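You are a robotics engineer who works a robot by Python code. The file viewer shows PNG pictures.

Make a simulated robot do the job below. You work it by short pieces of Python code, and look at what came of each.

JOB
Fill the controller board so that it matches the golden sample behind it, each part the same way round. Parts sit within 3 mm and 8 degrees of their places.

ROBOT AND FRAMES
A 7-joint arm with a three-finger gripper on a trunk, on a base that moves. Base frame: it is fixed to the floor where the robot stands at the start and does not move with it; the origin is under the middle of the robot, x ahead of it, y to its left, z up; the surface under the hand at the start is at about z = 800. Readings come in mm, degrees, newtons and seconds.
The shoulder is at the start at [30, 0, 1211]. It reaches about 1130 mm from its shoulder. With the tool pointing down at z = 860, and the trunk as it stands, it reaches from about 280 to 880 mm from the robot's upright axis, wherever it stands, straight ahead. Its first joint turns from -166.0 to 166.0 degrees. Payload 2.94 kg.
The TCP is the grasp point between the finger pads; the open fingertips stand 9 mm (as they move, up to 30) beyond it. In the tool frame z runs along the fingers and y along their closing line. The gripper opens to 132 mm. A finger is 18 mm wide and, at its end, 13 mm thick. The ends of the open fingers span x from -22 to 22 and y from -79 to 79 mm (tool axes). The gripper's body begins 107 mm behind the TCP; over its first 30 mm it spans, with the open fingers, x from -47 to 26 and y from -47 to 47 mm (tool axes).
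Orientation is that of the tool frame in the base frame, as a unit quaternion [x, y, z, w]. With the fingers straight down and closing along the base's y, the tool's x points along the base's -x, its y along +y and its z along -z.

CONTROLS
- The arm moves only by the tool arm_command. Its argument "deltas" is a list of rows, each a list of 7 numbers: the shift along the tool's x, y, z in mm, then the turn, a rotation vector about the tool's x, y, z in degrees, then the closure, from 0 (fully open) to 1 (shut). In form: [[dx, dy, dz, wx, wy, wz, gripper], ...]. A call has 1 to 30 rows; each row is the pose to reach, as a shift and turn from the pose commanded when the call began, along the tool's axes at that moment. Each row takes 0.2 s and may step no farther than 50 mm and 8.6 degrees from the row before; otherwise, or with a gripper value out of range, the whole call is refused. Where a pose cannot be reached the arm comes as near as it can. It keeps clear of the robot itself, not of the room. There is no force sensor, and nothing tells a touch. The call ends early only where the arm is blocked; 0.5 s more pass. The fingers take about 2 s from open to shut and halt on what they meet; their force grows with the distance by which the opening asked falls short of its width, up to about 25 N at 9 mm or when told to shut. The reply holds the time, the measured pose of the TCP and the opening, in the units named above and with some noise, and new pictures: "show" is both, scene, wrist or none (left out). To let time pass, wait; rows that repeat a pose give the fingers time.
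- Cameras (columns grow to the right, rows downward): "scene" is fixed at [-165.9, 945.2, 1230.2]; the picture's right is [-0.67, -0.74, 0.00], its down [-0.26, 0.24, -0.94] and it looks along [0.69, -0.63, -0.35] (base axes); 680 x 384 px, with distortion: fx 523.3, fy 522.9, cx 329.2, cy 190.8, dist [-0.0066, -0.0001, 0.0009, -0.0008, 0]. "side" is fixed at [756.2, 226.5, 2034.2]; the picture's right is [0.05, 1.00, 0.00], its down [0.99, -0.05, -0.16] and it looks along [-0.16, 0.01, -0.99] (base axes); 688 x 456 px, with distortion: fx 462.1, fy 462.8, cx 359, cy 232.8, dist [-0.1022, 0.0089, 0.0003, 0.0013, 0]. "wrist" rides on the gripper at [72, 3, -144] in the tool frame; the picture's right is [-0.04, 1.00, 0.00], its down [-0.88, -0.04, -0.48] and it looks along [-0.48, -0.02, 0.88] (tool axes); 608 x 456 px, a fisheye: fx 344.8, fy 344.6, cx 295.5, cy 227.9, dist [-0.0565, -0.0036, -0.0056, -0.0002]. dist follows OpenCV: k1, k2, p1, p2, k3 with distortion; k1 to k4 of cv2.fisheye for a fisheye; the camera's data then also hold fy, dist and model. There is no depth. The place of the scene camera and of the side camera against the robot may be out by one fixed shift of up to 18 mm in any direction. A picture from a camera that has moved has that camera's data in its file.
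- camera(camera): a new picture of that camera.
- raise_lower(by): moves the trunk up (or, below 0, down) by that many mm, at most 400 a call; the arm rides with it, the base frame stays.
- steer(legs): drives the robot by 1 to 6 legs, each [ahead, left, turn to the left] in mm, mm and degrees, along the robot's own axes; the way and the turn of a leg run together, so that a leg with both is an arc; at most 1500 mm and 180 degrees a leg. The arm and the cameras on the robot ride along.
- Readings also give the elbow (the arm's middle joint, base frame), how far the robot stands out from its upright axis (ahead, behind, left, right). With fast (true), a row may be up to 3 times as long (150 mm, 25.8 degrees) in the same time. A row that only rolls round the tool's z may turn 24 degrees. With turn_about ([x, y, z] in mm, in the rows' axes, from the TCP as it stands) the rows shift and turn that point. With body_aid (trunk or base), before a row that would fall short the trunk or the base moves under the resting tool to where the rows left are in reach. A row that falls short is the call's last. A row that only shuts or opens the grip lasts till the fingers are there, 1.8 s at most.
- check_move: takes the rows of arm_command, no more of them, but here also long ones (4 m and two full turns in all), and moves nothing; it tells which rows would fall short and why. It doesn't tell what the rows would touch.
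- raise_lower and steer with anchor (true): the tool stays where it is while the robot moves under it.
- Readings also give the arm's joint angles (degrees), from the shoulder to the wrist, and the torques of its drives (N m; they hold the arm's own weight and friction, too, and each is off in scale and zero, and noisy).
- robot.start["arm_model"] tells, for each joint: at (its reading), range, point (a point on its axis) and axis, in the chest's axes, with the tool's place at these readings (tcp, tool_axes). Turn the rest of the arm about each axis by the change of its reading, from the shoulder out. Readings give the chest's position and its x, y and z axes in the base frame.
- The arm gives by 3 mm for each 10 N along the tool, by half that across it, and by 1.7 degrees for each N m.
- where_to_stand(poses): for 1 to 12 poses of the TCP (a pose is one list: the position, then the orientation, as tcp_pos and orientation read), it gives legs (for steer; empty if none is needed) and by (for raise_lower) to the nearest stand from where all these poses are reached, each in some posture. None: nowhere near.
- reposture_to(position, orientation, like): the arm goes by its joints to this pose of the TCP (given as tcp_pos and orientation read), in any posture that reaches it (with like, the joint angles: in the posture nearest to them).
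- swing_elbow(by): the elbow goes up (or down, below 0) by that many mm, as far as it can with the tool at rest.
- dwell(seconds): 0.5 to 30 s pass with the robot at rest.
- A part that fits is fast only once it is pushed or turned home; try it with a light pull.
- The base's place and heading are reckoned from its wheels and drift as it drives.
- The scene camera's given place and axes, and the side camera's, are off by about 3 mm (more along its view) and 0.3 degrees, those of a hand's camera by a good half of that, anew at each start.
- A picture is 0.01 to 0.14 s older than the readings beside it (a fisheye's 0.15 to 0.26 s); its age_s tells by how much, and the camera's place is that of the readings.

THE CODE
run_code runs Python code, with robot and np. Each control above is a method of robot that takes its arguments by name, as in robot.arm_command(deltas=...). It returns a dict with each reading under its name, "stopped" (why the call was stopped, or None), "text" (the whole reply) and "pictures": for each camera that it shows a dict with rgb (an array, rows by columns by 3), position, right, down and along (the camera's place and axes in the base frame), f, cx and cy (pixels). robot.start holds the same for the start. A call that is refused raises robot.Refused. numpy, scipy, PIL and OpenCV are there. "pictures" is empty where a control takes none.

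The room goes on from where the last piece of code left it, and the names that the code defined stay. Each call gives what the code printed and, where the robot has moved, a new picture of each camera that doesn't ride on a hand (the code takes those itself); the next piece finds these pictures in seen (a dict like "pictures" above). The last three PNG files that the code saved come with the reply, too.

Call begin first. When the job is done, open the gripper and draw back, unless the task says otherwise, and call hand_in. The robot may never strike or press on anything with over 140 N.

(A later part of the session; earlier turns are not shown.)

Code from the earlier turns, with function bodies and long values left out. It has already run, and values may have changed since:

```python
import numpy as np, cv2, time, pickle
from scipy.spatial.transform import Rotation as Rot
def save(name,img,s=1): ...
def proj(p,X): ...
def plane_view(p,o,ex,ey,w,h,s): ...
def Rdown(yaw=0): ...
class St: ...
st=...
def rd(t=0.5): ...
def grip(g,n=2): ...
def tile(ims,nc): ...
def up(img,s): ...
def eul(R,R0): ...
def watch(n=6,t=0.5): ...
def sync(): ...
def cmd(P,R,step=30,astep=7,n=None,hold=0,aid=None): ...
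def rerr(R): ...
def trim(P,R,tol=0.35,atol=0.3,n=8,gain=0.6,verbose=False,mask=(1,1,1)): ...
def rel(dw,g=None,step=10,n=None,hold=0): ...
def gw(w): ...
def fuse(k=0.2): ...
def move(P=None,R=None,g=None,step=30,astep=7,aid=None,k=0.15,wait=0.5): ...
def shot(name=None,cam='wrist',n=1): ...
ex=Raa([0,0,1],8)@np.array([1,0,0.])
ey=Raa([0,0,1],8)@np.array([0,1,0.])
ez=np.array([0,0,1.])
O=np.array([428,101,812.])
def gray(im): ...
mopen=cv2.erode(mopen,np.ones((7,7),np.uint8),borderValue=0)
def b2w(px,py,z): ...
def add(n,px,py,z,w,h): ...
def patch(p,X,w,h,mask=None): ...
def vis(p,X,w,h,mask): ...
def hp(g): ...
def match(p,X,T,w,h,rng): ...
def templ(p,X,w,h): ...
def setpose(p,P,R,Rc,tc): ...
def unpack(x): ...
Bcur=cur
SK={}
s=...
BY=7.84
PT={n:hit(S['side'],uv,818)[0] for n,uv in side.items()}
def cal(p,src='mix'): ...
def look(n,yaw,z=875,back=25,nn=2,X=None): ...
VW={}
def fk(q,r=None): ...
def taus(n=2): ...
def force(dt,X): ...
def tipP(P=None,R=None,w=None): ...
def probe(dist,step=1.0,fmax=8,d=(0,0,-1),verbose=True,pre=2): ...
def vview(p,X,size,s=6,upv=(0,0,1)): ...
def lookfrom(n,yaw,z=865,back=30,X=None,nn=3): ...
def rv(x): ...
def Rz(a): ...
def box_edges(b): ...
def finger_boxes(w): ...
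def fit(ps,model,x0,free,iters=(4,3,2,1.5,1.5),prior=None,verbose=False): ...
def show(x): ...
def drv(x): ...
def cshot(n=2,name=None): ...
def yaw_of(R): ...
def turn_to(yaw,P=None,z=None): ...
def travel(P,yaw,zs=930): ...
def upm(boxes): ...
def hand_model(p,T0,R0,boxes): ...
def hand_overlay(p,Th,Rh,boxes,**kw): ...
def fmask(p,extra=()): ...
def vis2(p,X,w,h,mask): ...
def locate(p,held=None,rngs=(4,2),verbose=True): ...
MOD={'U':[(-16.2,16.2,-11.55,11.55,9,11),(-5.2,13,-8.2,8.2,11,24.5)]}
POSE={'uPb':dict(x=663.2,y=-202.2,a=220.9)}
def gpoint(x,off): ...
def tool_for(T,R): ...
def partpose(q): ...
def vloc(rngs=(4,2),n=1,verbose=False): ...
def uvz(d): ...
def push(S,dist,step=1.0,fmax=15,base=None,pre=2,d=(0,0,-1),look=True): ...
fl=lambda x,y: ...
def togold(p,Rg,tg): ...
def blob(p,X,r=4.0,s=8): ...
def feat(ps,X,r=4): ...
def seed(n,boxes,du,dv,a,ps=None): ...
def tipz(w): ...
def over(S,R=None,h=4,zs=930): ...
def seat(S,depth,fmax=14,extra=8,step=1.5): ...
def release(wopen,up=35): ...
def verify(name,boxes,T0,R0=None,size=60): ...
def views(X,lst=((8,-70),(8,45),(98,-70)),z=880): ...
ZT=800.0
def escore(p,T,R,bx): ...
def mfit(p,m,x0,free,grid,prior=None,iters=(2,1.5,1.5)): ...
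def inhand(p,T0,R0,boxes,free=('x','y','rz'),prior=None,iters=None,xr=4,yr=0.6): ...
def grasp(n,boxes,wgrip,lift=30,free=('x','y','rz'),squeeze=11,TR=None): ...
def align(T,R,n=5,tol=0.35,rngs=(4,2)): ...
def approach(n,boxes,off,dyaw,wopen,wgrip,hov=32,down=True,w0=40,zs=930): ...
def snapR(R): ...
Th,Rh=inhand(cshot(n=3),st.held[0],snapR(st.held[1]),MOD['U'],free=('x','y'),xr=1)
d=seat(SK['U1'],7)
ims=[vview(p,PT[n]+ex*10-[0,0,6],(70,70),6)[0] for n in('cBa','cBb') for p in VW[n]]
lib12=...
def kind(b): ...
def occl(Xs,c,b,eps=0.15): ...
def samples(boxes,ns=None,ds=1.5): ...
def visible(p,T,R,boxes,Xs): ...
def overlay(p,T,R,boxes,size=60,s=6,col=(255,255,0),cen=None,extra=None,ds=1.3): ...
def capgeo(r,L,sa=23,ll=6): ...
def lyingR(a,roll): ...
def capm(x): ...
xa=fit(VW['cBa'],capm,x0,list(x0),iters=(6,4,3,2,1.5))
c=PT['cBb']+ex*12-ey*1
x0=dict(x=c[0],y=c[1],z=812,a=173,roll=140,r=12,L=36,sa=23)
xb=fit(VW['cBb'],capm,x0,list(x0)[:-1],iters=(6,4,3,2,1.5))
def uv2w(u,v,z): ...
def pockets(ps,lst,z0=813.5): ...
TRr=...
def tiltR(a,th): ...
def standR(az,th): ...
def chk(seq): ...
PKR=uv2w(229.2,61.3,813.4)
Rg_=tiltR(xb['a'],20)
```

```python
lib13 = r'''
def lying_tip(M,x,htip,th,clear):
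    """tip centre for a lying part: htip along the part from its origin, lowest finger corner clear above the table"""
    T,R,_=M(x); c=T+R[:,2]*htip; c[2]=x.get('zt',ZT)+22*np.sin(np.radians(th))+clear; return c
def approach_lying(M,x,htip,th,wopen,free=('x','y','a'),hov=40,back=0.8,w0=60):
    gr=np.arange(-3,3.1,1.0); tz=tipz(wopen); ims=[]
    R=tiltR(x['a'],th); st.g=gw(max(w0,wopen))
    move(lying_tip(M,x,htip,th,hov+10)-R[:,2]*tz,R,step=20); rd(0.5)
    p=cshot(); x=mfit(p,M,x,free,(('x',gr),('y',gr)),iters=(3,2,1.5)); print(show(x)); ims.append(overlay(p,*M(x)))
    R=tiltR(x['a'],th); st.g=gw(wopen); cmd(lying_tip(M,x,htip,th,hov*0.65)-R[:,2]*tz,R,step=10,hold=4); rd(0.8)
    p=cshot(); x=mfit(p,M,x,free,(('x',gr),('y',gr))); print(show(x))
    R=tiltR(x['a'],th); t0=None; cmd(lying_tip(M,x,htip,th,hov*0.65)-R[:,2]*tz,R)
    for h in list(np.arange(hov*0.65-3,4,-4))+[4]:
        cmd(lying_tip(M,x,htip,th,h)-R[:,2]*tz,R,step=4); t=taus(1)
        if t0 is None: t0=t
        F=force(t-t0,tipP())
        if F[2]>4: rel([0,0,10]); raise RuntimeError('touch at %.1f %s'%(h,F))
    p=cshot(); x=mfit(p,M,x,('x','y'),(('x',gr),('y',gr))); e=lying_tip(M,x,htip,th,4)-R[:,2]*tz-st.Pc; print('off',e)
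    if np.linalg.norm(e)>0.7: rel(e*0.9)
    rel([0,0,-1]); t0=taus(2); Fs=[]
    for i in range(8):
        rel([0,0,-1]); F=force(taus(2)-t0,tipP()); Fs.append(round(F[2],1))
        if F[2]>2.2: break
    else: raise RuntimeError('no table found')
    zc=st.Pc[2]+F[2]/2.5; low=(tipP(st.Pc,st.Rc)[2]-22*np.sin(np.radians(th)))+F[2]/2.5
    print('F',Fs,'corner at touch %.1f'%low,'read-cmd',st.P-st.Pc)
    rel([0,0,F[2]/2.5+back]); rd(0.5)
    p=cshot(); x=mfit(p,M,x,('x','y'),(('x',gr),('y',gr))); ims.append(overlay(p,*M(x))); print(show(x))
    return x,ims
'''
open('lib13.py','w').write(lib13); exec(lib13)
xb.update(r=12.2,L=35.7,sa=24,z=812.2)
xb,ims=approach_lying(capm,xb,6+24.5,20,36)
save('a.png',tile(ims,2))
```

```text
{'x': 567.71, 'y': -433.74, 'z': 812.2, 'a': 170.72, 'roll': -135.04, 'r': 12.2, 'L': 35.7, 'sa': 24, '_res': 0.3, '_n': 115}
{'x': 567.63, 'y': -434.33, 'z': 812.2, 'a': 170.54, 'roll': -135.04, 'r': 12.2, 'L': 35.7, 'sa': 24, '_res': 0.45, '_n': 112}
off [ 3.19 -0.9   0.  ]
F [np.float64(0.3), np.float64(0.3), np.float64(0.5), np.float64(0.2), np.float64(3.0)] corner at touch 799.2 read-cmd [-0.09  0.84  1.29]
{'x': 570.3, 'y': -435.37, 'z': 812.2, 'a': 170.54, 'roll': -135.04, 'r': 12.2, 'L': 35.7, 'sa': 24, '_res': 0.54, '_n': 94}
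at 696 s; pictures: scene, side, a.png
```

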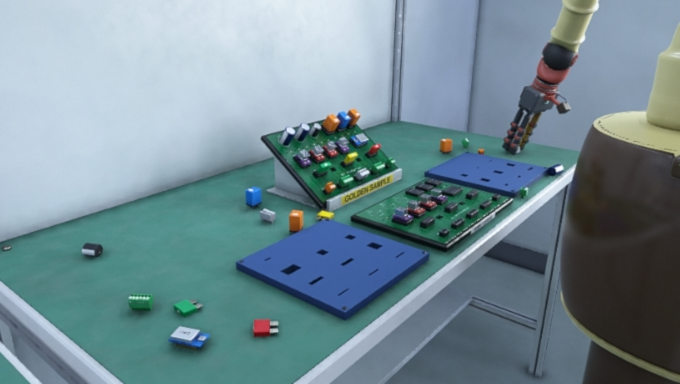

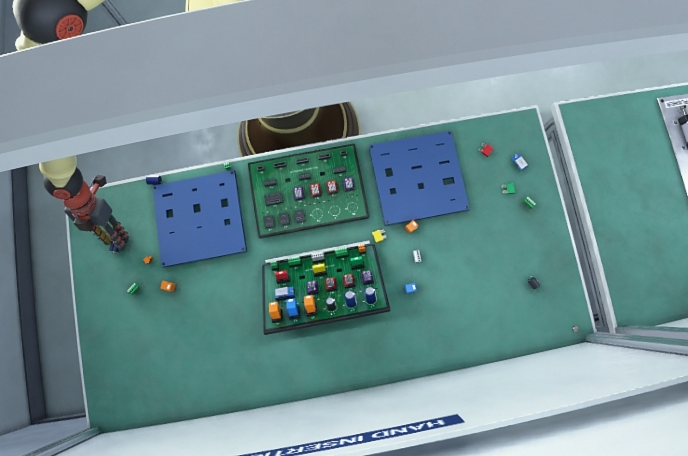

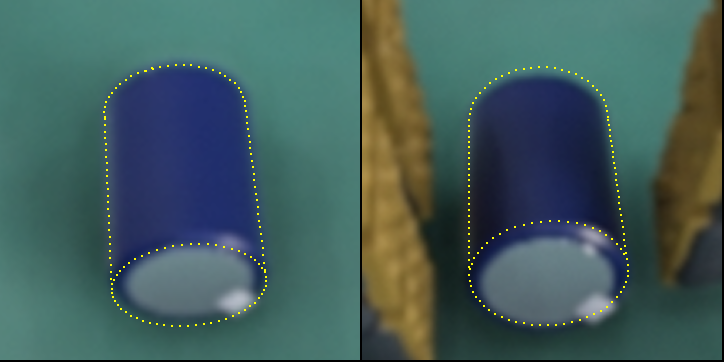

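```python
def capgeo(r,L,sa=24,ll=6,rd_=None):
    c,s=(r+.1)*np.cos(np.radians(sa)),(r+.1)*np.sin(np.radians(sa)); d=rd_ or r*0.86
    return [(-r,r,-r,r,ll,ll+L,'c'),(-1.1,1.1,3.9,6.1,0,ll,'c'),(-1.1,1.1,-6.1,-3.9,0,ll,'c'),(s,s,c,c,ll,ll+L,'l'),(-s,-s,c,c,ll,ll+L,'l'),(-d,d,-d,d,ll+L+.2,ll+L+.2,'c')]
p=cshot(n=3); gr=np.arange(-3,3.1,.5)
xb=mfit(p,capm,xb,('x','y'),(('x',gr),('y',gr))); print(show(xb))
T,R,geo=capm(xb); print('tip along cap',R.T@(tipP()-T))
ims=[overlay(p,*capm(xb))]
e=lying_tip(capm,xb,6+25,20,0)-tipP(); e[2]=0; print(e)
rel(e); rd(0.5); p=cshot(n=3); xb=mfit(p,capm,xb,('x','y'),(('x',gr),('y',gr))); T,R,geo=capm(xb); print('tip along cap',R.T@(tipP()-T))
ims+=grasp('cBb',geo,24.4,TR=(T,R),free=('x','y'),lift=40)
save('a.png',tile(ims,2))
```

```text
{'x': 568.72, 'y': -434.85, 'z': 812.2, 'a': 170.54, 'roll': -135.04, 'r': 12.2, 'L': 35.7, 'sa': 24, '_res': 0.55, '_n': 129}
tip along cap [ 3.31  3.31 28.69]
[-2.28  0.38  0.  ]
tip along cap [ 3.62  3.01 30.95]
width 25.0
width 25.0
in hand {'x': -0.08, 'y': 0.58, 'z': 0, 'rx': 0, 'ry': 0, 'rz': 0, '_res': 0.5, '_n': 107}
Th [-30.76   0.14  36.61]
at 702 s; pictures: scene, side, a.png
```

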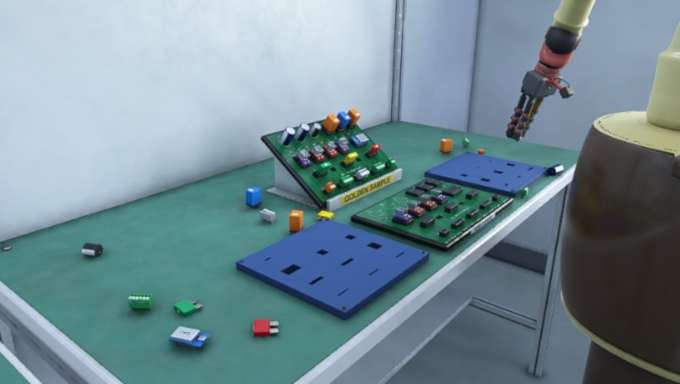

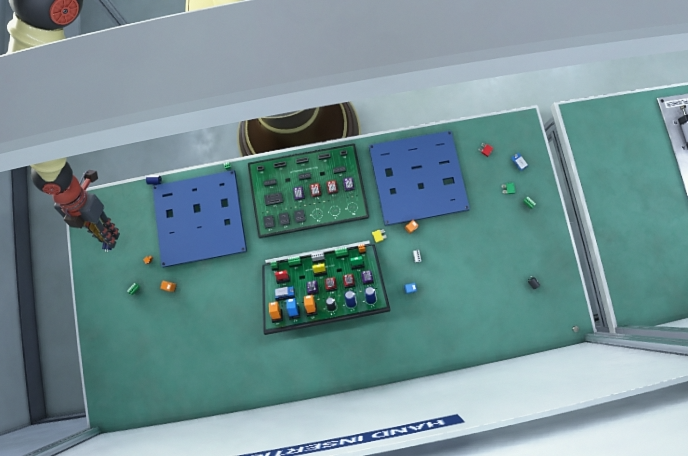

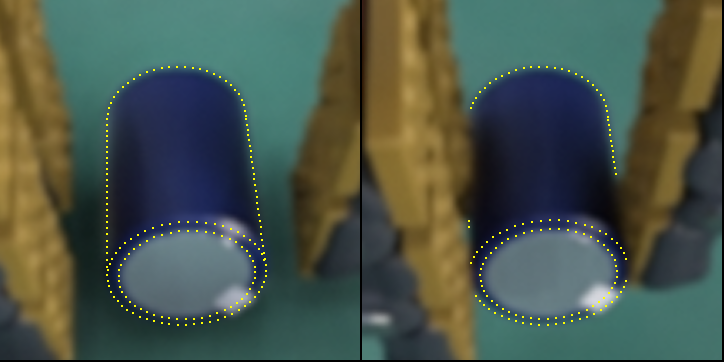

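```python
def stand_target(az):
    Th,Rh,_=st.held; n=Rh.T@np.array([0,0,-1.]); n[2]=0; n/=np.linalg.norm(n)   # toward the wrist, in the part frame
    return Rz(az+180-np.degrees(np.arctan2(n[1],n[0])))
Rp=stand_target(98)
Pt,Rt=tool_for(PKR+[0,0,25],Rp)
move([st.Pc[0],st.Pc[1],950],step=20)
print(chk([(Pt+[0,-60,90],Rt),(Pt,Rt)]))
move(Pt+[0,-60,90],Rt,step=15,astep=5); print(st.q,st.w)
move(Pt+[0,0,30],Rt,step=15); print(st.q,st.r['elbow'])
p=cshot(n=3); q=locate(p,st.held)
im=q['rgb'].copy()
for T,R,bx in (TRr,):
    for u in proj(q,samples(bx,ds=3)[0]@R.T+T): cv2.circle(im,(int(u[0]+.5),int(u[1]+.5)),0,(255,255,0),-1)
save('a.png',im[::-1,::-1].copy(),1.5); save('b.png',hand_overlay(q,*st.held))
```

```text
every row is in reach
[40.5 53.9 22.6 66.6 38.9 98.4 23.5] 25.0
[36.4 55.5 26.2 68.8 42.  91.4 20.4] [361.3, -242.9, 1346.1]
locate n=13 res 0.11 [ 0.14 -1.6   0.94 -0.12 -0.12  0.01]
at 711 s; pictures: scene, side, a.png, b.png
```

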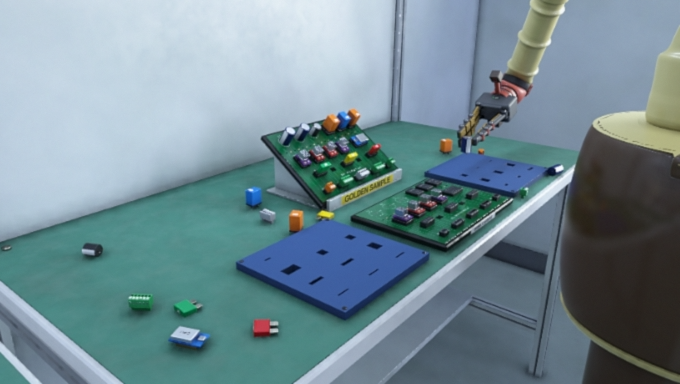

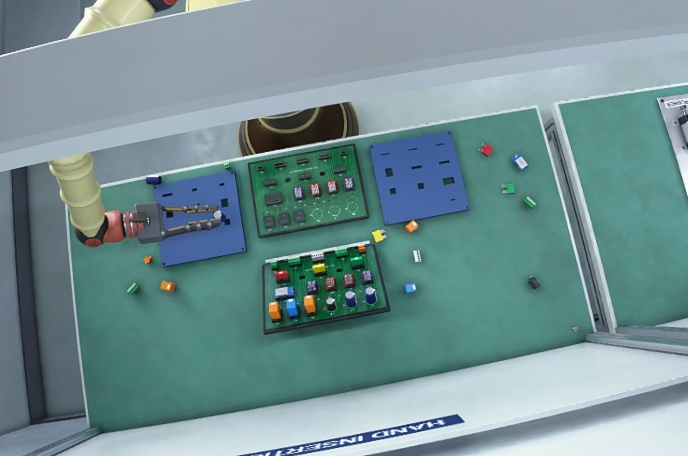

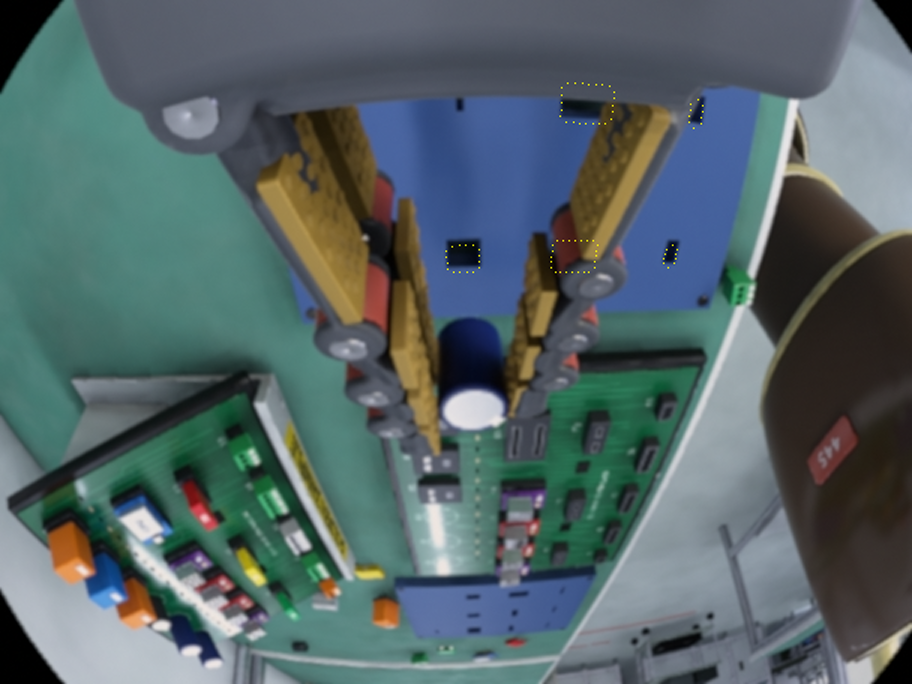

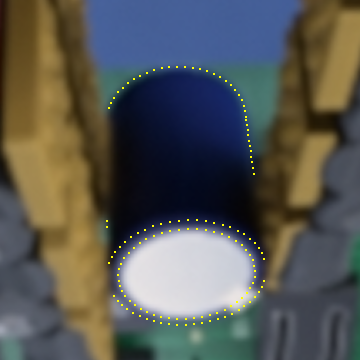

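```python
def pocket_fit(ps,X,w,h):
    m=lambda x:(X+np.array([x['x'],x['y'],0]),Rz(BY),[(-h/2,h/2,-w/2,w/2,0,0)])
    x=fit(ps,m,dict(x=0,y=0),['x','y'],iters=(3,2,1.5)); print('pocket',show(x),uvz(m(x)[0]-O)); return m(x)[0]
X1=pocket_fit([q],PKR,15.5,15.5)
X2=pocket_fit([b for b in Bcur if vis2(b,PKR,25,25,mopen)],PKR,15.5,15.5)
PKR=(X1+X2)/2
rel([0,0,-30],step=10); q=align(PKR+[0,0,25],Rp,n=2,tol=0.8); rel([0,0,-21],step=5); q=align(PKR+[0,0,4],Rp,tol=0.6)
d=seat(PKR,6,fmax=4,step=1.0)
s=shot(cam='scene',n=3); T,R=partpose(st.qv)
save('a.png',tile([hand_overlay(st.qv,*st.held),vview(s,T+[0,0,25],(120,90),4)[0]],2))
```

```text
pocket {'x': -0.38, 'y': 0.17, '_res': 0.25, '_n': 18} [228.98  60.94   1.4 ]
pocket {'x': -1.48, 'y': -1.64, '_res': 0.28, '_n': 164} [230.62  59.61   1.4 ]
Traceback (most recent call last):
  File "code40", line 8, in <module>
    rel([0,0,-30],step=10); q=align(PKR+[0,0,25],Rp,n=2,tol=0.8); rel([0,0,-21],step=5); q=align(PKR+[0,0,4],Rp,tol=0.6)
                              ~~~~~^^^^^^^^^^^^^^^^^^^^^^^^^^^^^
RuntimeError: few landmarks []
at 714 s; pictures: scene, side
```

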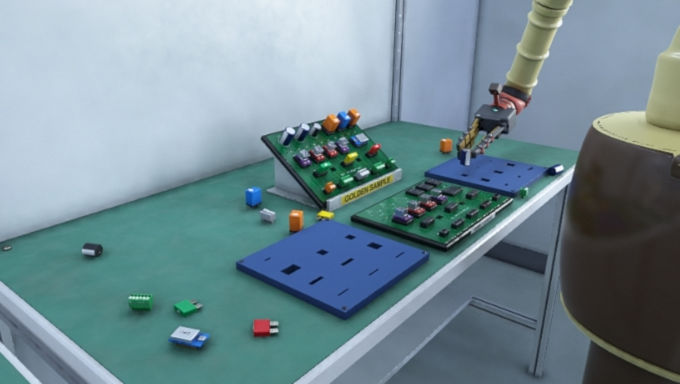

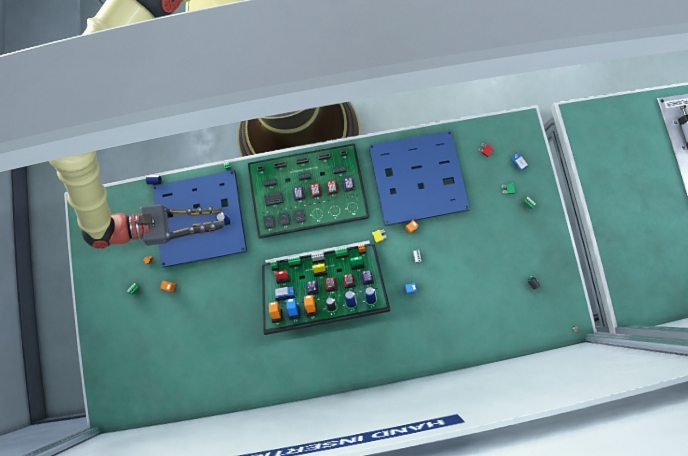

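```python
p=cshot(n=3); X=pocket_fit([p],PKR,15.5,15.5); T,R=partpose(p); print(uvz(T-X), st.P-st.Pc)
ims=[overlay(p,X,Rz(BY),[(-7.75,7.75,-7.75,7.75,0,0)],size=70)]
rel([*(X-T)[:2],-8],step=4); rd(0.6)
p=cshot(n=3); X=pocket_fit([p],X,15.5,15.5); T,R=partpose(p); print(uvz(T-X), st.P-st.Pc, R[:,2])
ims.append(overlay(p,X,Rz(BY),[(-7.75,7.75,-7.75,7.75,0,0)],size=70))
save('a.png',tile(ims,2))
```

```text
pocket {'x': 1.03, 'y': 1.18, '_res': 0.17, '_n': 38} [228.78  61.45   1.4 ]
[ 0.3  -0.3  24.93] [-0.05 -0.71  0.34]
pocket {'x': -1.21, 'y': -0.67, '_res': 0.26, '_n': 35} [229.27  60.16   1.4 ]
[-0.5   1.29 16.93] [ 0.69 -1.35  0.84] [0. 0. 1.]
at 715 s; pictures: scene, side, a.png
```

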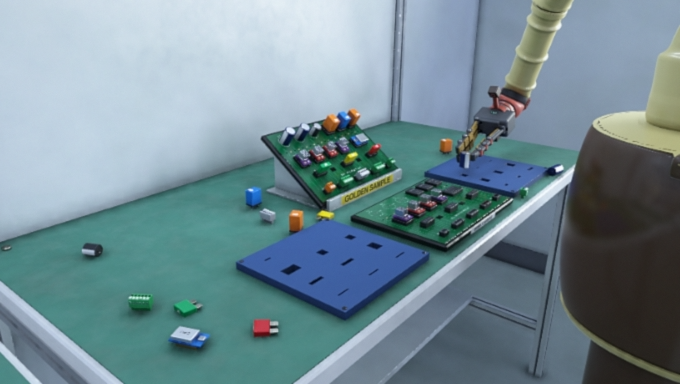

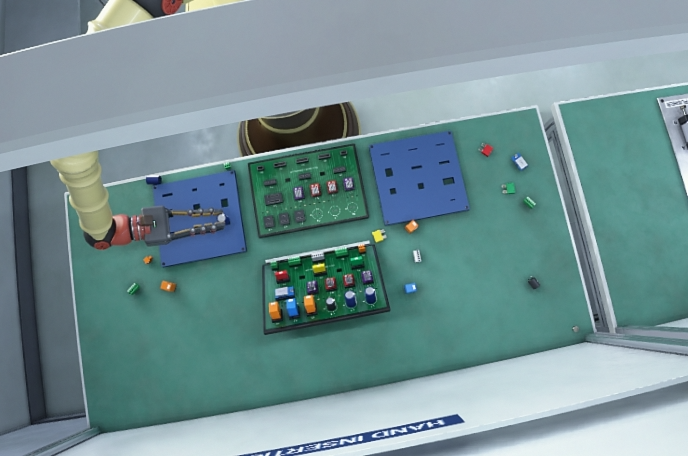

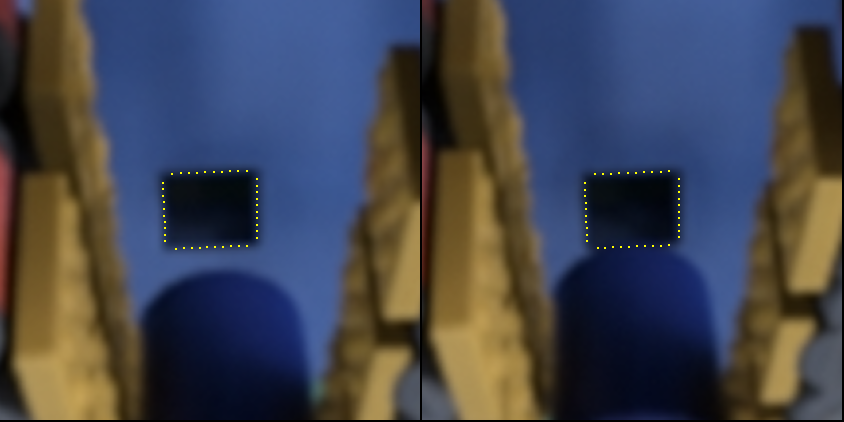

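```python
def lower(S,fmax=3.5,zmin=-10,fast_to=4,step=1.0):
    T,R=partpose(dict(P=st.Pc,R=st.Rc)); h=T[2]-S[2]
    if h>fast_to: rel([0,0,fast_to-h],step=4)
    out=[];bs=[]
    for i in range(40):
        rel([0,0,-step]); t=taus(2)
        if i<2: bs.append(t); st.t0=np.mean(bs,0)
        F=force(t-st.t0,tipP()); h=partpose(dict(P=st.Pc,R=st.Rc))[0][2]-S[2]; out.append('%.1f/%.1f'%(h,F[2]))
        if F[2]>fmax or h<zmin or np.linalg.norm(F)>fmax*2+2: break
    print(' '.join(out),'F',uvz(F),'read-cmd',st.P-st.Pc); st.F=F; return h
rel(-ex*0.7)
h=lower(X)
s=shot(cam='scene',n=4); p=cshot(); T,R=partpose(p)
save('a.png',tile([hand_overlay(p,*st.held),vview(s,T+[0,0,25],(120,90),4)[0]],2))
```

```text
3.0/0.0 2.0/-0.0 1.0/0.1 0.0/0.4 -1.0/-0.1 -2.0/-0.0 -3.0/0.3 -4.0/0.3 -5.0/0.0 -6.0/2.3 -7.0/6.0 F [0.34 0.37 6.04] read-cmd [ 0.58 -0.05  1.97]
at 733 s; pictures: scene, side, a.png
```

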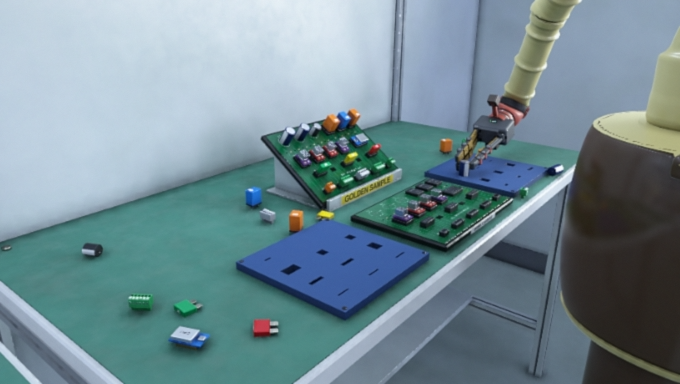

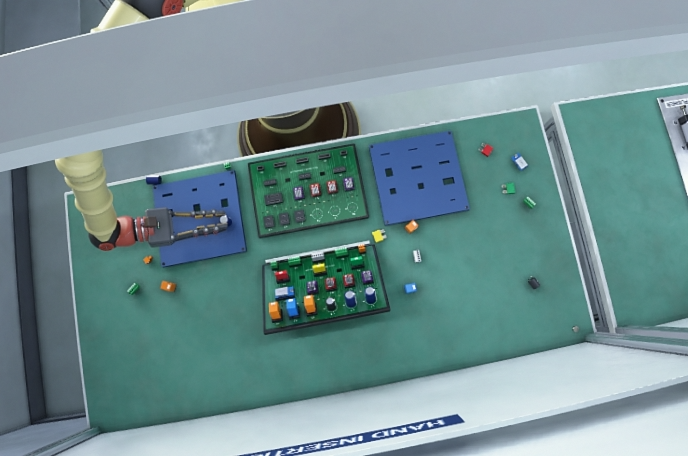

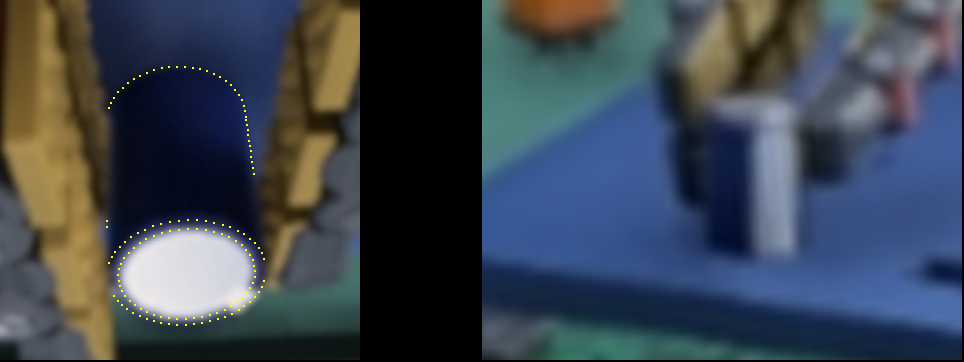

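```python
def letgo(w1,w2,back=40,lift=70):
    rel([0,0,max(0,st.F[2]-1.5)/3.5]); 
    for w in (st.w-3,w1,w2): grip(gw(w),2)
    rd(0.5); T,R=partpose(dict(P=st.Pc,R=st.Rc)); st.held=None
    rel(-st.Rc[:,2]*back+[0,0,4],step=8); rel([0,0,lift],step=15); return T,R
T,R=letgo(32,46)
a0=np.degrees(np.arctan2(R[1,0],R[0,0])); print('cap yaw',a0)
move([PKR[0],PKR[1]-40,930],Rdown(60),step=15,astep=6); print(st.q)
grip(0,2)
VC=[]
for yaw,back in ((60,-30),(8,40),(-40,0)):
    Rr=Rdown(yaw); travel([*(PKR[:2]-Rr[:2,0]*back),885],yaw,zs=885); VC.append(vloc(n=3))
save('a.png',tile([plane_view(p,PKR+[0,0,36],-ey,-ex,50,50,7) for p in VC],3))
```

```text
cap yaw 52.99785601432261
[ 17.8  14.4  41.3  93.8  -0.2  30.3 -77.8]
Traceback (most recent call last):
  File "code43", line 13, in <module>
    Rr=Rdown(yaw); travel([*(PKR[:2]-Rr[:2,0]*back),885],yaw,zs=885); VC.append(vloc(n=3))
                                                                                ~~~~^^^^^
RuntimeError: few landmarks ['K2', 'K3', 'd7']
at 750 s; pictures: scene, side
```

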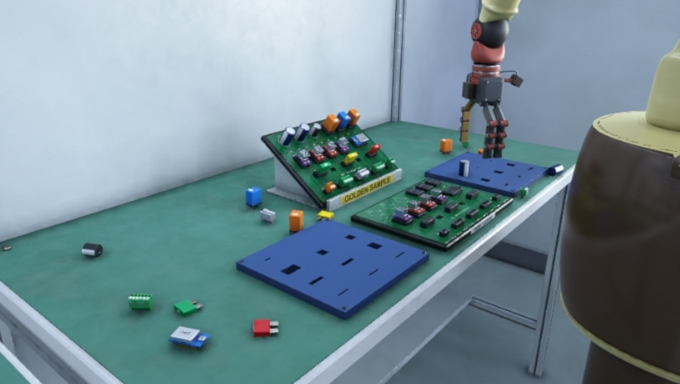

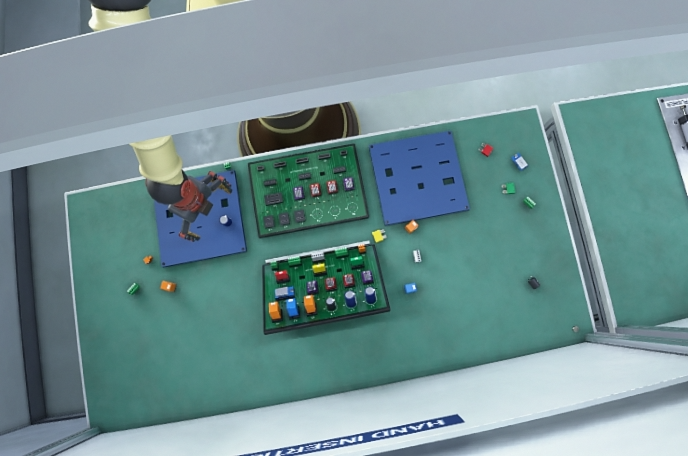

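```python
VC=[cshot(n=3)]
for yaw,back in ((53,30),(-30,-10)):
    Rr=Rdown(yaw); travel([*(PKR[:2]-Rr[:2,0]*back),875],yaw,zs=875); VC.append(cshot(n=3))
save('a.png',tile([plane_view(p,PKR+[0,0,36],-ey,-ex,50,50,7) for p in VC],3))
```

```text
at 756 s; pictures: scene, side, a.png
```

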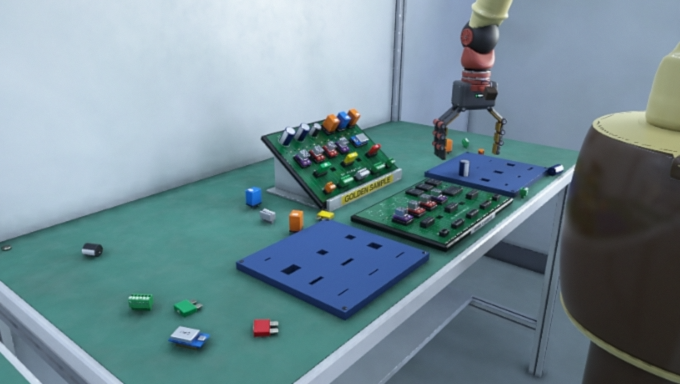

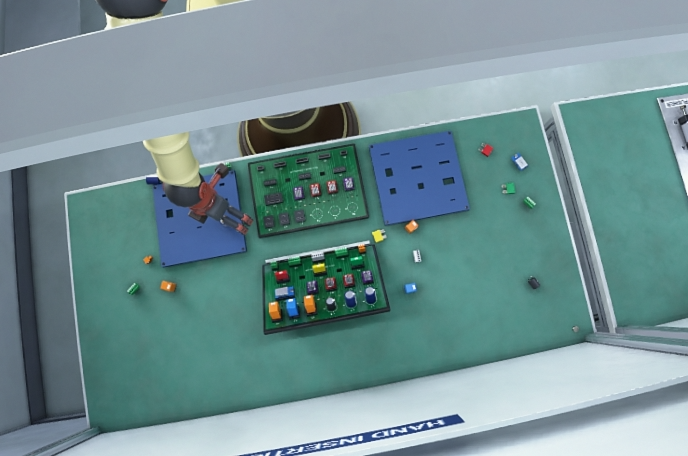

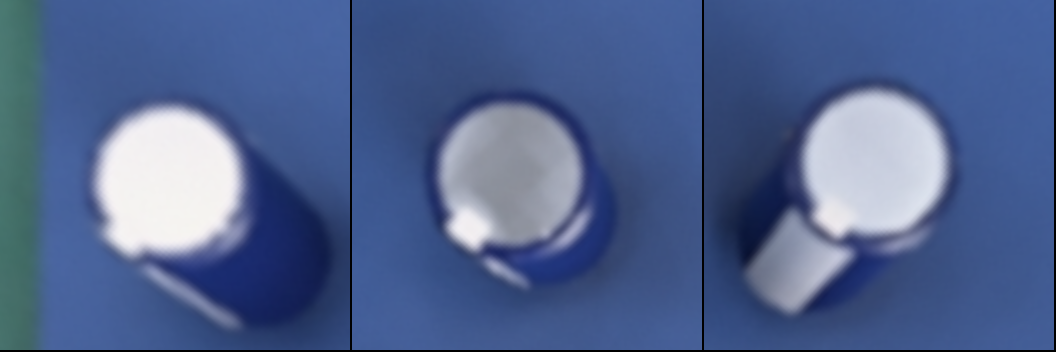

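```python
def capgeo2(r,L,sa=22,ll=6,d=None):
    g=capgeo(r,L,sa,ll,d); return g+[(-2.3,2.3,r-4.6,r,ll+L+.4,ll+L+.4)]
def capup(x): return np.array([x['x'],x['y'],x['z']]),Rz(x['a']),capgeo2(x['r'],x['L'],x['sa'],d=x['d'])
x0=dict(x=PKR[0]+2,y=PKR[1]+0.5,z=807.4,a=61,r=12.4,L=35.7,sa=22,d=10.5)
x=mfit(VC[2],capup,x0,['x','y','a','sa','d'],(('x',gr),('y',gr))); print(show(x))
MOD['CB']=capgeo2(12.4,35.7,x['sa'],d=x['d']); POSE['cBb']=dict(x=x['x'],y=x['y'],z=807.4,a=x['a'])
ims=[overlay(VC[2],*capup(x))]
ims+=approach('cBb',MOD['CB'],(0,0,19),-90,36,25,hov=40,zs=890,w0=50)[1:]
ims+=grasp('cBb',MOD['CB'],25,free=('x','y','rz'))
print(Rot.from_matrix(st.held[1]).as_euler('xyz',degrees=True))
q=over(SK['C1'],zs=910); ims.append(hand_overlay(q,*st.held,extra=[SK['C1']+ey*5,SK['C1']-ey*5]))
save('a.png',tile(ims,4))
```

```text
{'x': 521.33, 'y': -117.25, 'z': 807.4, 'a': 60.96, 'r': 12.4, 'L': 35.7, 'sa': 27.41, 'd': 10.27, '_res': 0.22, '_n': 173}
{'x': 521.29, 'y': -117.24, 'z': 807.4, 'a': 61.01, '_res': 0.23, '_n': 108}
down: F [-0.24 -0.23  0.25] read-cmd [ 1.26 -0.76  0.41] off [-0.26 -0.06  0.  ]
width 24.5
width 24.5
in hand {'x': -0.63, 'y': 0.44, 'z': 0, 'rx': 0, 'ry': 0, 'rz': -2.61, '_res': 0.27, '_n': 141}
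Th [-0.45  0.24 48.69]
[180.     0.    87.39]
align 1.53 0.50 err [0.24 0.43 0.56] [-0.01 -0.15  0.18]
align 0.93 0.16 err [ 0.12  0.1  -0.14] [ 0.16 -0.11  0.09]
at 786 s; pictures: scene, side, a.png
```

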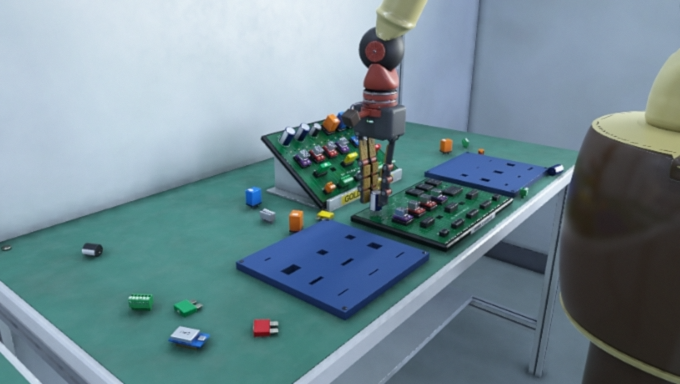

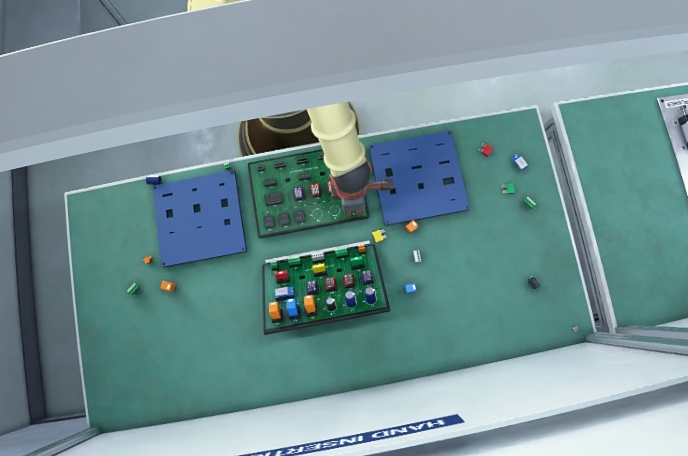

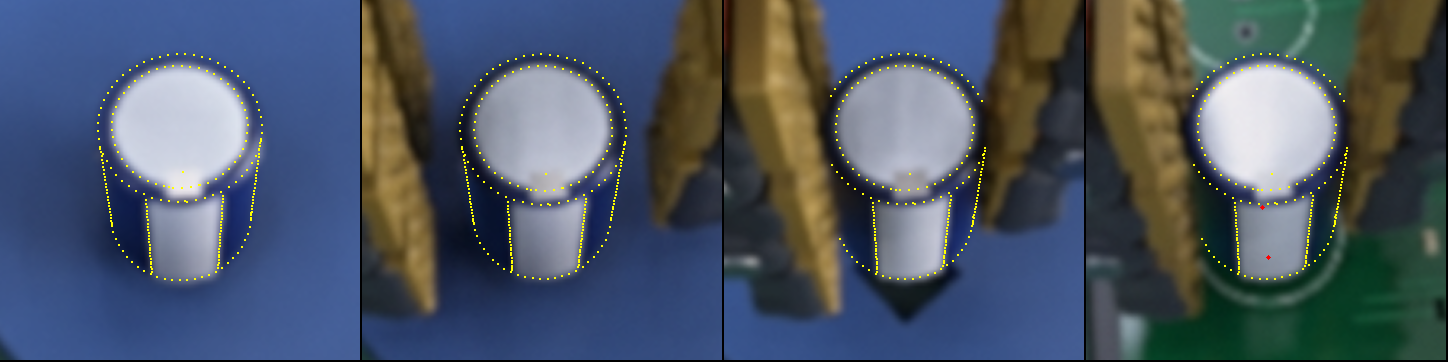

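```python
d=seat(SK['C1'],6,fmax=13)
assert d<-4
release(38,up=45); ims=[verify('C1',MOD['CB'],SK['C1']+[0,0,-6])]
xa.update(r=12.3,L=35.7,sa=27,z=812.3)
travel([400,-330,900],xa['a']+180)
R_=tiltR(xa['a'],15); grip(gw(60),2)
move(lying_tip(capm,xa,36,15,45)-R_[:,2]*30,R_); p=cshot(n=3); xa=mfit(p,capm,xa,('x','y','a'),(('x',gr),('y',gr))); print(show(xa))
T,R,geo=capm(xa)
im=plane_view(p,np.array([xa['x'],xa['y'],813.4]),R[:,2],np.cross(R[:,2],ez),80,80,6)
for k in range(-40,41,5): cv2.line(im,(240+k*6,0),(240+k*6,10 if k else 25),(255,255,0),1); cv2.line(im,(0,240+k*6),(10 if k else 25,240+k*6),(255,255,0),1)
ims+=[overlay(p,*capm(xa),size=80),im]
save('a.png',tile(ims,3))
```

```text
2.1/0N 1.0/0N -1.0/1N -2.5/0N -3.2/1N -4.6/1N -5.5/4N -5.5/8N -5.5/12N -5.4/15N
end [-0.2  -0.33 -5.43] F [-0.83 -2.1  14.56]
open 37.6
verify C1 {'x': 0.02, 'y': -0.64, 'a': 0.11, '_res': 0.36, '_n': 107}
{'x': 389.67, 'y': -328.11, 'z': 812.3, 'a': -93.28, 'roll': 49.52, 'r': 12.3, 'L': 35.7, 'sa': 27, '_res': 0.52, '_n': 179}
at 818 s; pictures: scene, side, a.png
```

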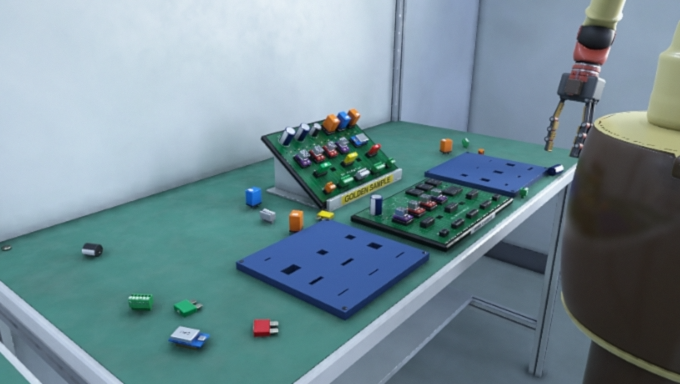

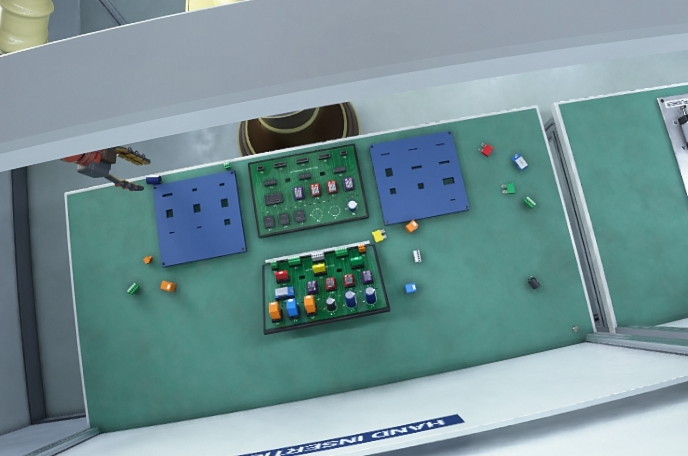

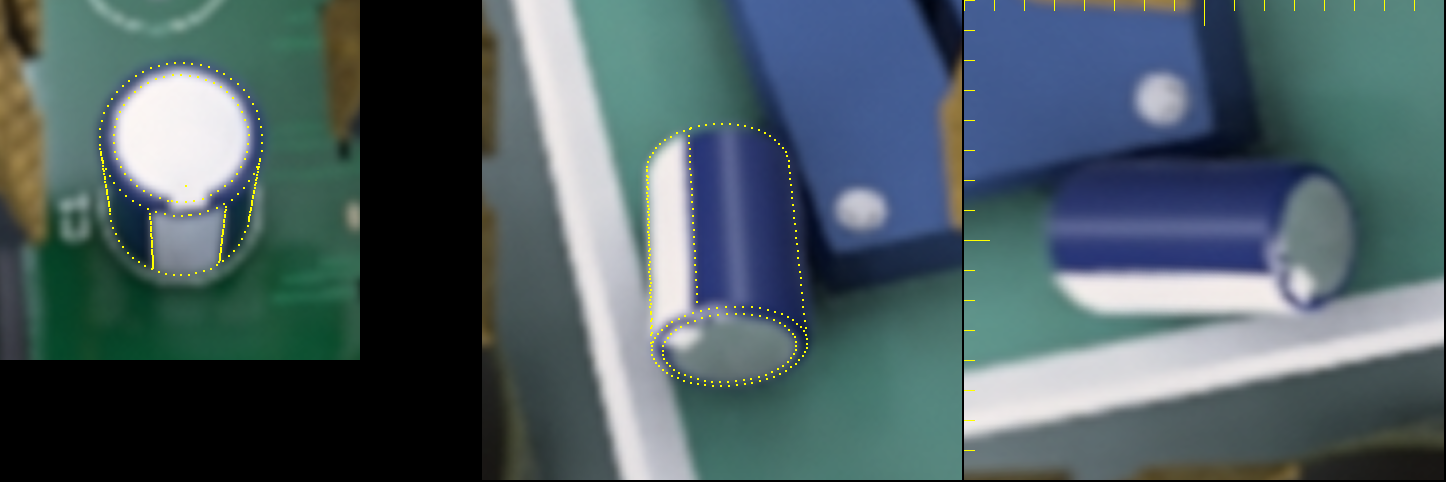

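```python
xa,ims=approach_lying(capm,xa,6+31,15,33)
T,R,geo=capm(xa); print('tip along cap',R.T@(tipP()-T))
save('a.png',tile(ims,2))
```

```text
{'x': 389.57, 'y': -328.55, 'z': 812.3, 'a': -92.95, 'roll': 49.52, 'r': 12.3, 'L': 35.7, 'sa': 27, '_res': 0.52, '_n': 181}
{'x': 388.98, 'y': -328.29, 'z': 812.3, 'a': -93.51, 'roll': 49.52, 'r': 12.3, 'L': 35.7, 'sa': 27, '_res': 0.49, '_n': 179}
off [ 1.58 -0.7   0.  ]
F [np.float64(-0.1), np.float64(-0.3), np.float64(0.6), np.float64(0.6), np.float64(0.8), np.float64(-0.5), np.float64(3.4)] corner at touch 797.4 read-cmd [ 0.19 -0.03  1.06]
{'x': 390.09, 'y': -328.15, 'z': 812.3, 'a': -93.51, 'roll': 49.52, 'r': 12.3, 'L': 35.7, 'sa': 27, '_res': 0.41, '_n': 144}
tip along cap [-6.2  -5.76 37.75]
at 843 s; pictures: scene, side, a.png
```

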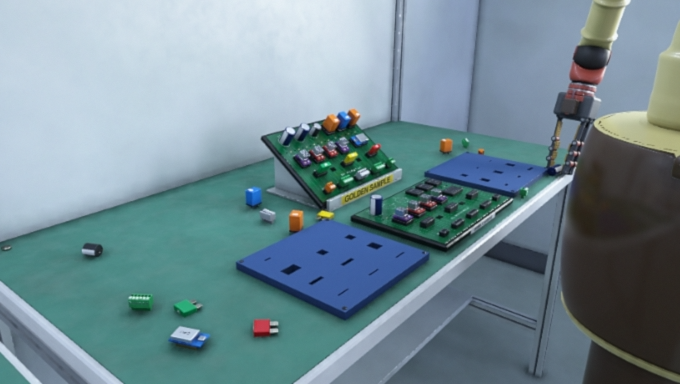

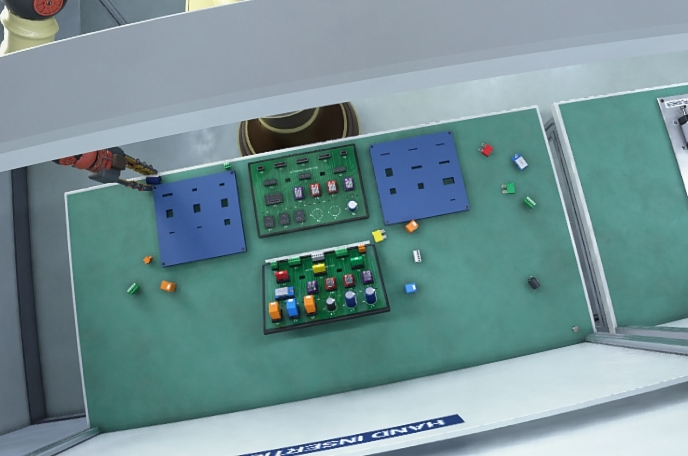

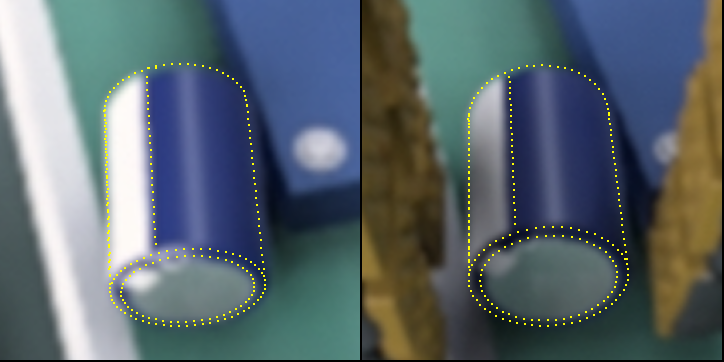

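```python
rel([0,0,2.3]); rd(0.5); p=cshot(n=3); xa=mfit(p,capm,xa,('x','y'),(('x',gr),('y',gr))); T,R,geo=capm(xa); print('tip along cap',R.T@(tipP()-T),st.P-st.Pc)
ims=grasp('cBa',geo,24.6,TR=(T,R),free=('x','y'),lift=40)
Th,Rh=inhand(st.ph,*st.held,free=('x','y','rz','rx'),xr=0.4); ims.append(hand_overlay(st.ph,Th,Rh,geo))
save('a.png',tile(ims,2))
```

```text
tip along cap [-3.48 -5.4  37.8 ] [ 0.99 -1.03 -0.61]
width 24.2
width 24.2
in hand {'x': 0.76, 'y': -1.4, 'z': 0, 'rx': 0, 'ry': 0, 'rz': 0, '_res': 0.44, '_n': 115}
Th [-37.34   0.46  34.13]
in hand {'x': 0.08, 'y': 0.21, 'z': 0, 'rx': 6.45, 'ry': 0, 'rz': -0.83, '_res': 0.26, '_n': 134}
at 850 s; pictures: scene, side, a.png
```

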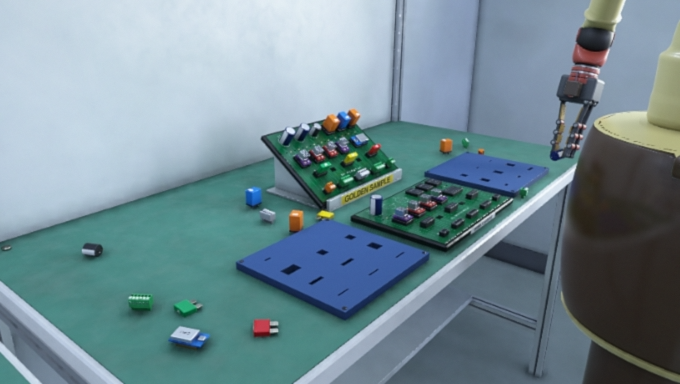

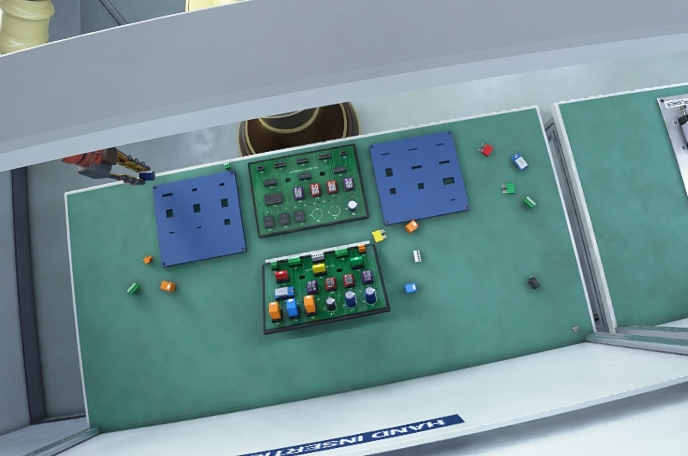

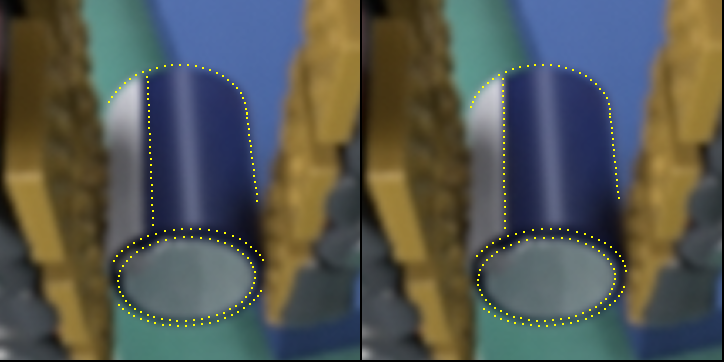

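```python
def to_pocket(PK,az,w,h,Rp=None,via=(0,-60,90),show_=True):
    Rp=stand_target(az) if Rp is None else Rp
    Pt,Rt=tool_for(PK+[0,0,25],Rp)
    move([st.Pc[0],st.Pc[1],950],step=20)
    c=chk([(Pt+via,Rt),(Pt,Rt),(Pt-[0,0,35],Rt)]); assert c.startswith('every'),c
    move(Pt+via,Rt,step=15,astep=5); move(Pt,Rt,step=12); X=PK
    for dz in (-6,0):
        p=cshot(n=3); X=pocket_fit([p],X,w,h); T,R=partpose(p); print(uvz(T-X),st.P-st.Pc)
        rel([*(X-T)[:2]*0.8,dz],step=4); rd(0.6)
    return X,[overlay(p,X,Rz(BY),[(-h/2,h/2,-w/2,w/2,0,0)],size=60),hand_overlay(p,*st.held)]
X,ims=to_pocket(PKR,98,15.5,15.5)
h=lower(X)
s=shot(cam='scene',n=4); p=cshot(); T,R=partpose(p)
save('a.png',tile(ims+[hand_overlay(p,*st.held),vview(s,T+[0,0,25],(90,90),4)[0]],4))
```

```text
pocket {'x': 0.71, 'y': 1.9, '_res': 0.24, '_n': 38} [228.02  61.24   1.4 ]
[ 1.81 -0.99 24.7 ] [-0.31 -0.07 -1.62]
pocket {'x': -0.58, 'y': -0.65, '_res': 0.24, '_n': 38} [228.58  60.57   1.4 ]
[-0.2   0.47 18.7 ] [-0.19 -0.81 -1.02]
3.0/0.0 2.0/-0.2 1.0/-0.2 0.0/-0.2 -1.0/-0.1 -2.0/-0.4 -3.0/-0.2 -4.0/0.1 -5.0/1.0 -6.0/6.9 F [-1.01 -0.4   6.91] read-cmd [-0.54 -0.2  -0.12]
at 881 s; pictures: scene, side, a.png
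```

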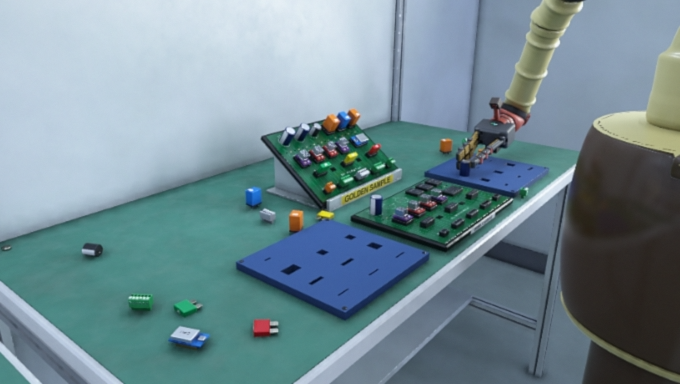

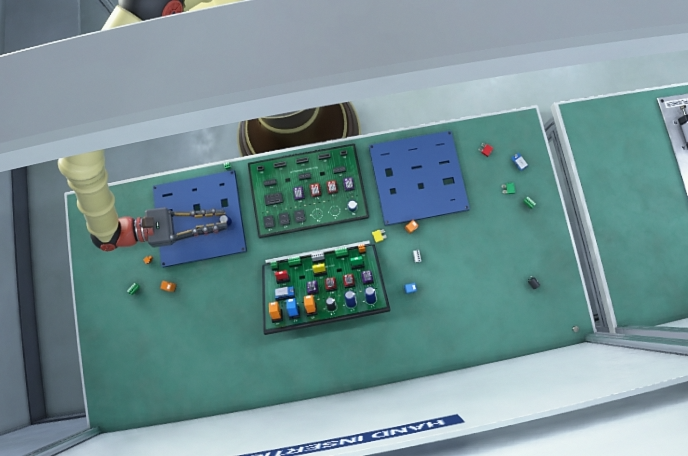

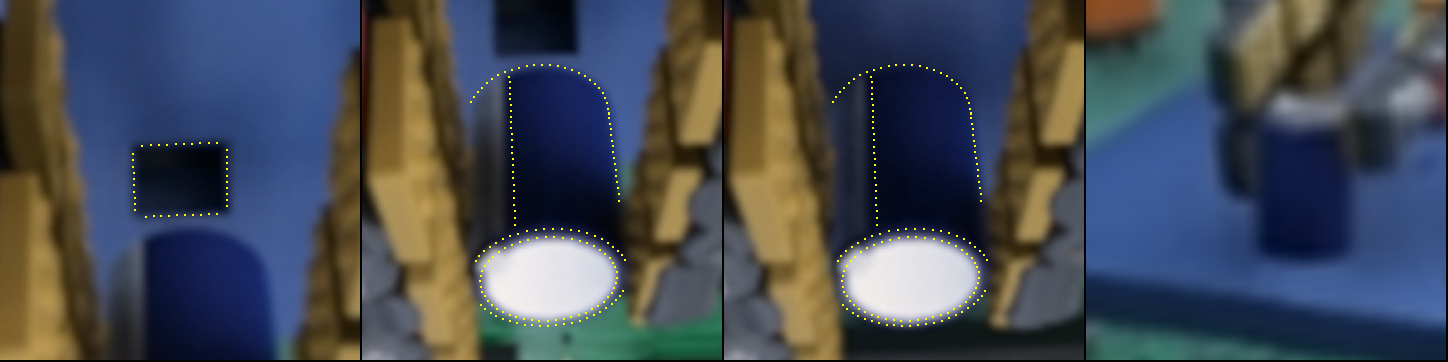

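```python
T,R=letgo(32,46)
a0=np.degrees(np.arctan2(R[1,0],R[0,0]))+6; print('cap yaw',a0)
move([PKR[0],PKR[1]-40,930],Rdown(60),step=15,astep=6); grip(gw(70),2)
Rr=Rdown(a0-105); travel([*(PKR[:2]+Rr[:2,0]*10),880],a0-105,zs=900); p=cshot(n=3)
M=upm(MOD['CB']); x=mfit(p,M,dict(x=PKR[0],y=PKR[1],z=807.4,a=a0),['x','y','a'],(('x',gr),('y',gr)),iters=(3,2,1.5,1.5)); print(show(x))
POSE['cBa']=x; ims=[overlay(p,*M(x))]
ims+=approach('cBa',MOD['CB'],(0,0,19),-105,36,25,hov=40,zs=880,w0=50)[1:]
ims+=grasp('cBa',MOD['CB'],25,free=('x','y','rz'))
q=over(SK['C2'],zs=920); ims.append(hand_overlay(q,*st.held,extra=[SK['C2']+ey*5,SK['C2']-ey*5]))
save('a.png',tile(ims,4))
```

```text
cap yaw -116.50273017407063
{'x': 518.54, 'y': -116.3, 'z': 807.4, 'a': -114.16, '_res': 0.21, '_n': 175}
{'x': 519.94, 'y': -118.34, 'z': 807.4, 'a': -115.04, '_res': 0.15, '_n': 116}
down: F [0.39 0.04 0.85] read-cmd [ 0.18 -0.12  0.91] off [0.44 0.29 0.  ]
width 23.9
width 23.9
in hand {'x': -0.16, 'y': 1.03, 'z': 0, 'rx': 0, 'ry': 0, 'rz': -0.19, '_res': 0.25, '_n': 137}
Th [-0.01  0.52 48.69]
align 1.87 0.56 err [-0.54 -0.14  0.12] [-0.1  -0.26  0.01]
align 0.59 0.58 1.10 0.36 0.31 err [ 0.31  0.02 -0.48] [ 0.02 -0.28 -0.03]
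at 936 s; pictures: scene, side, a.png
```

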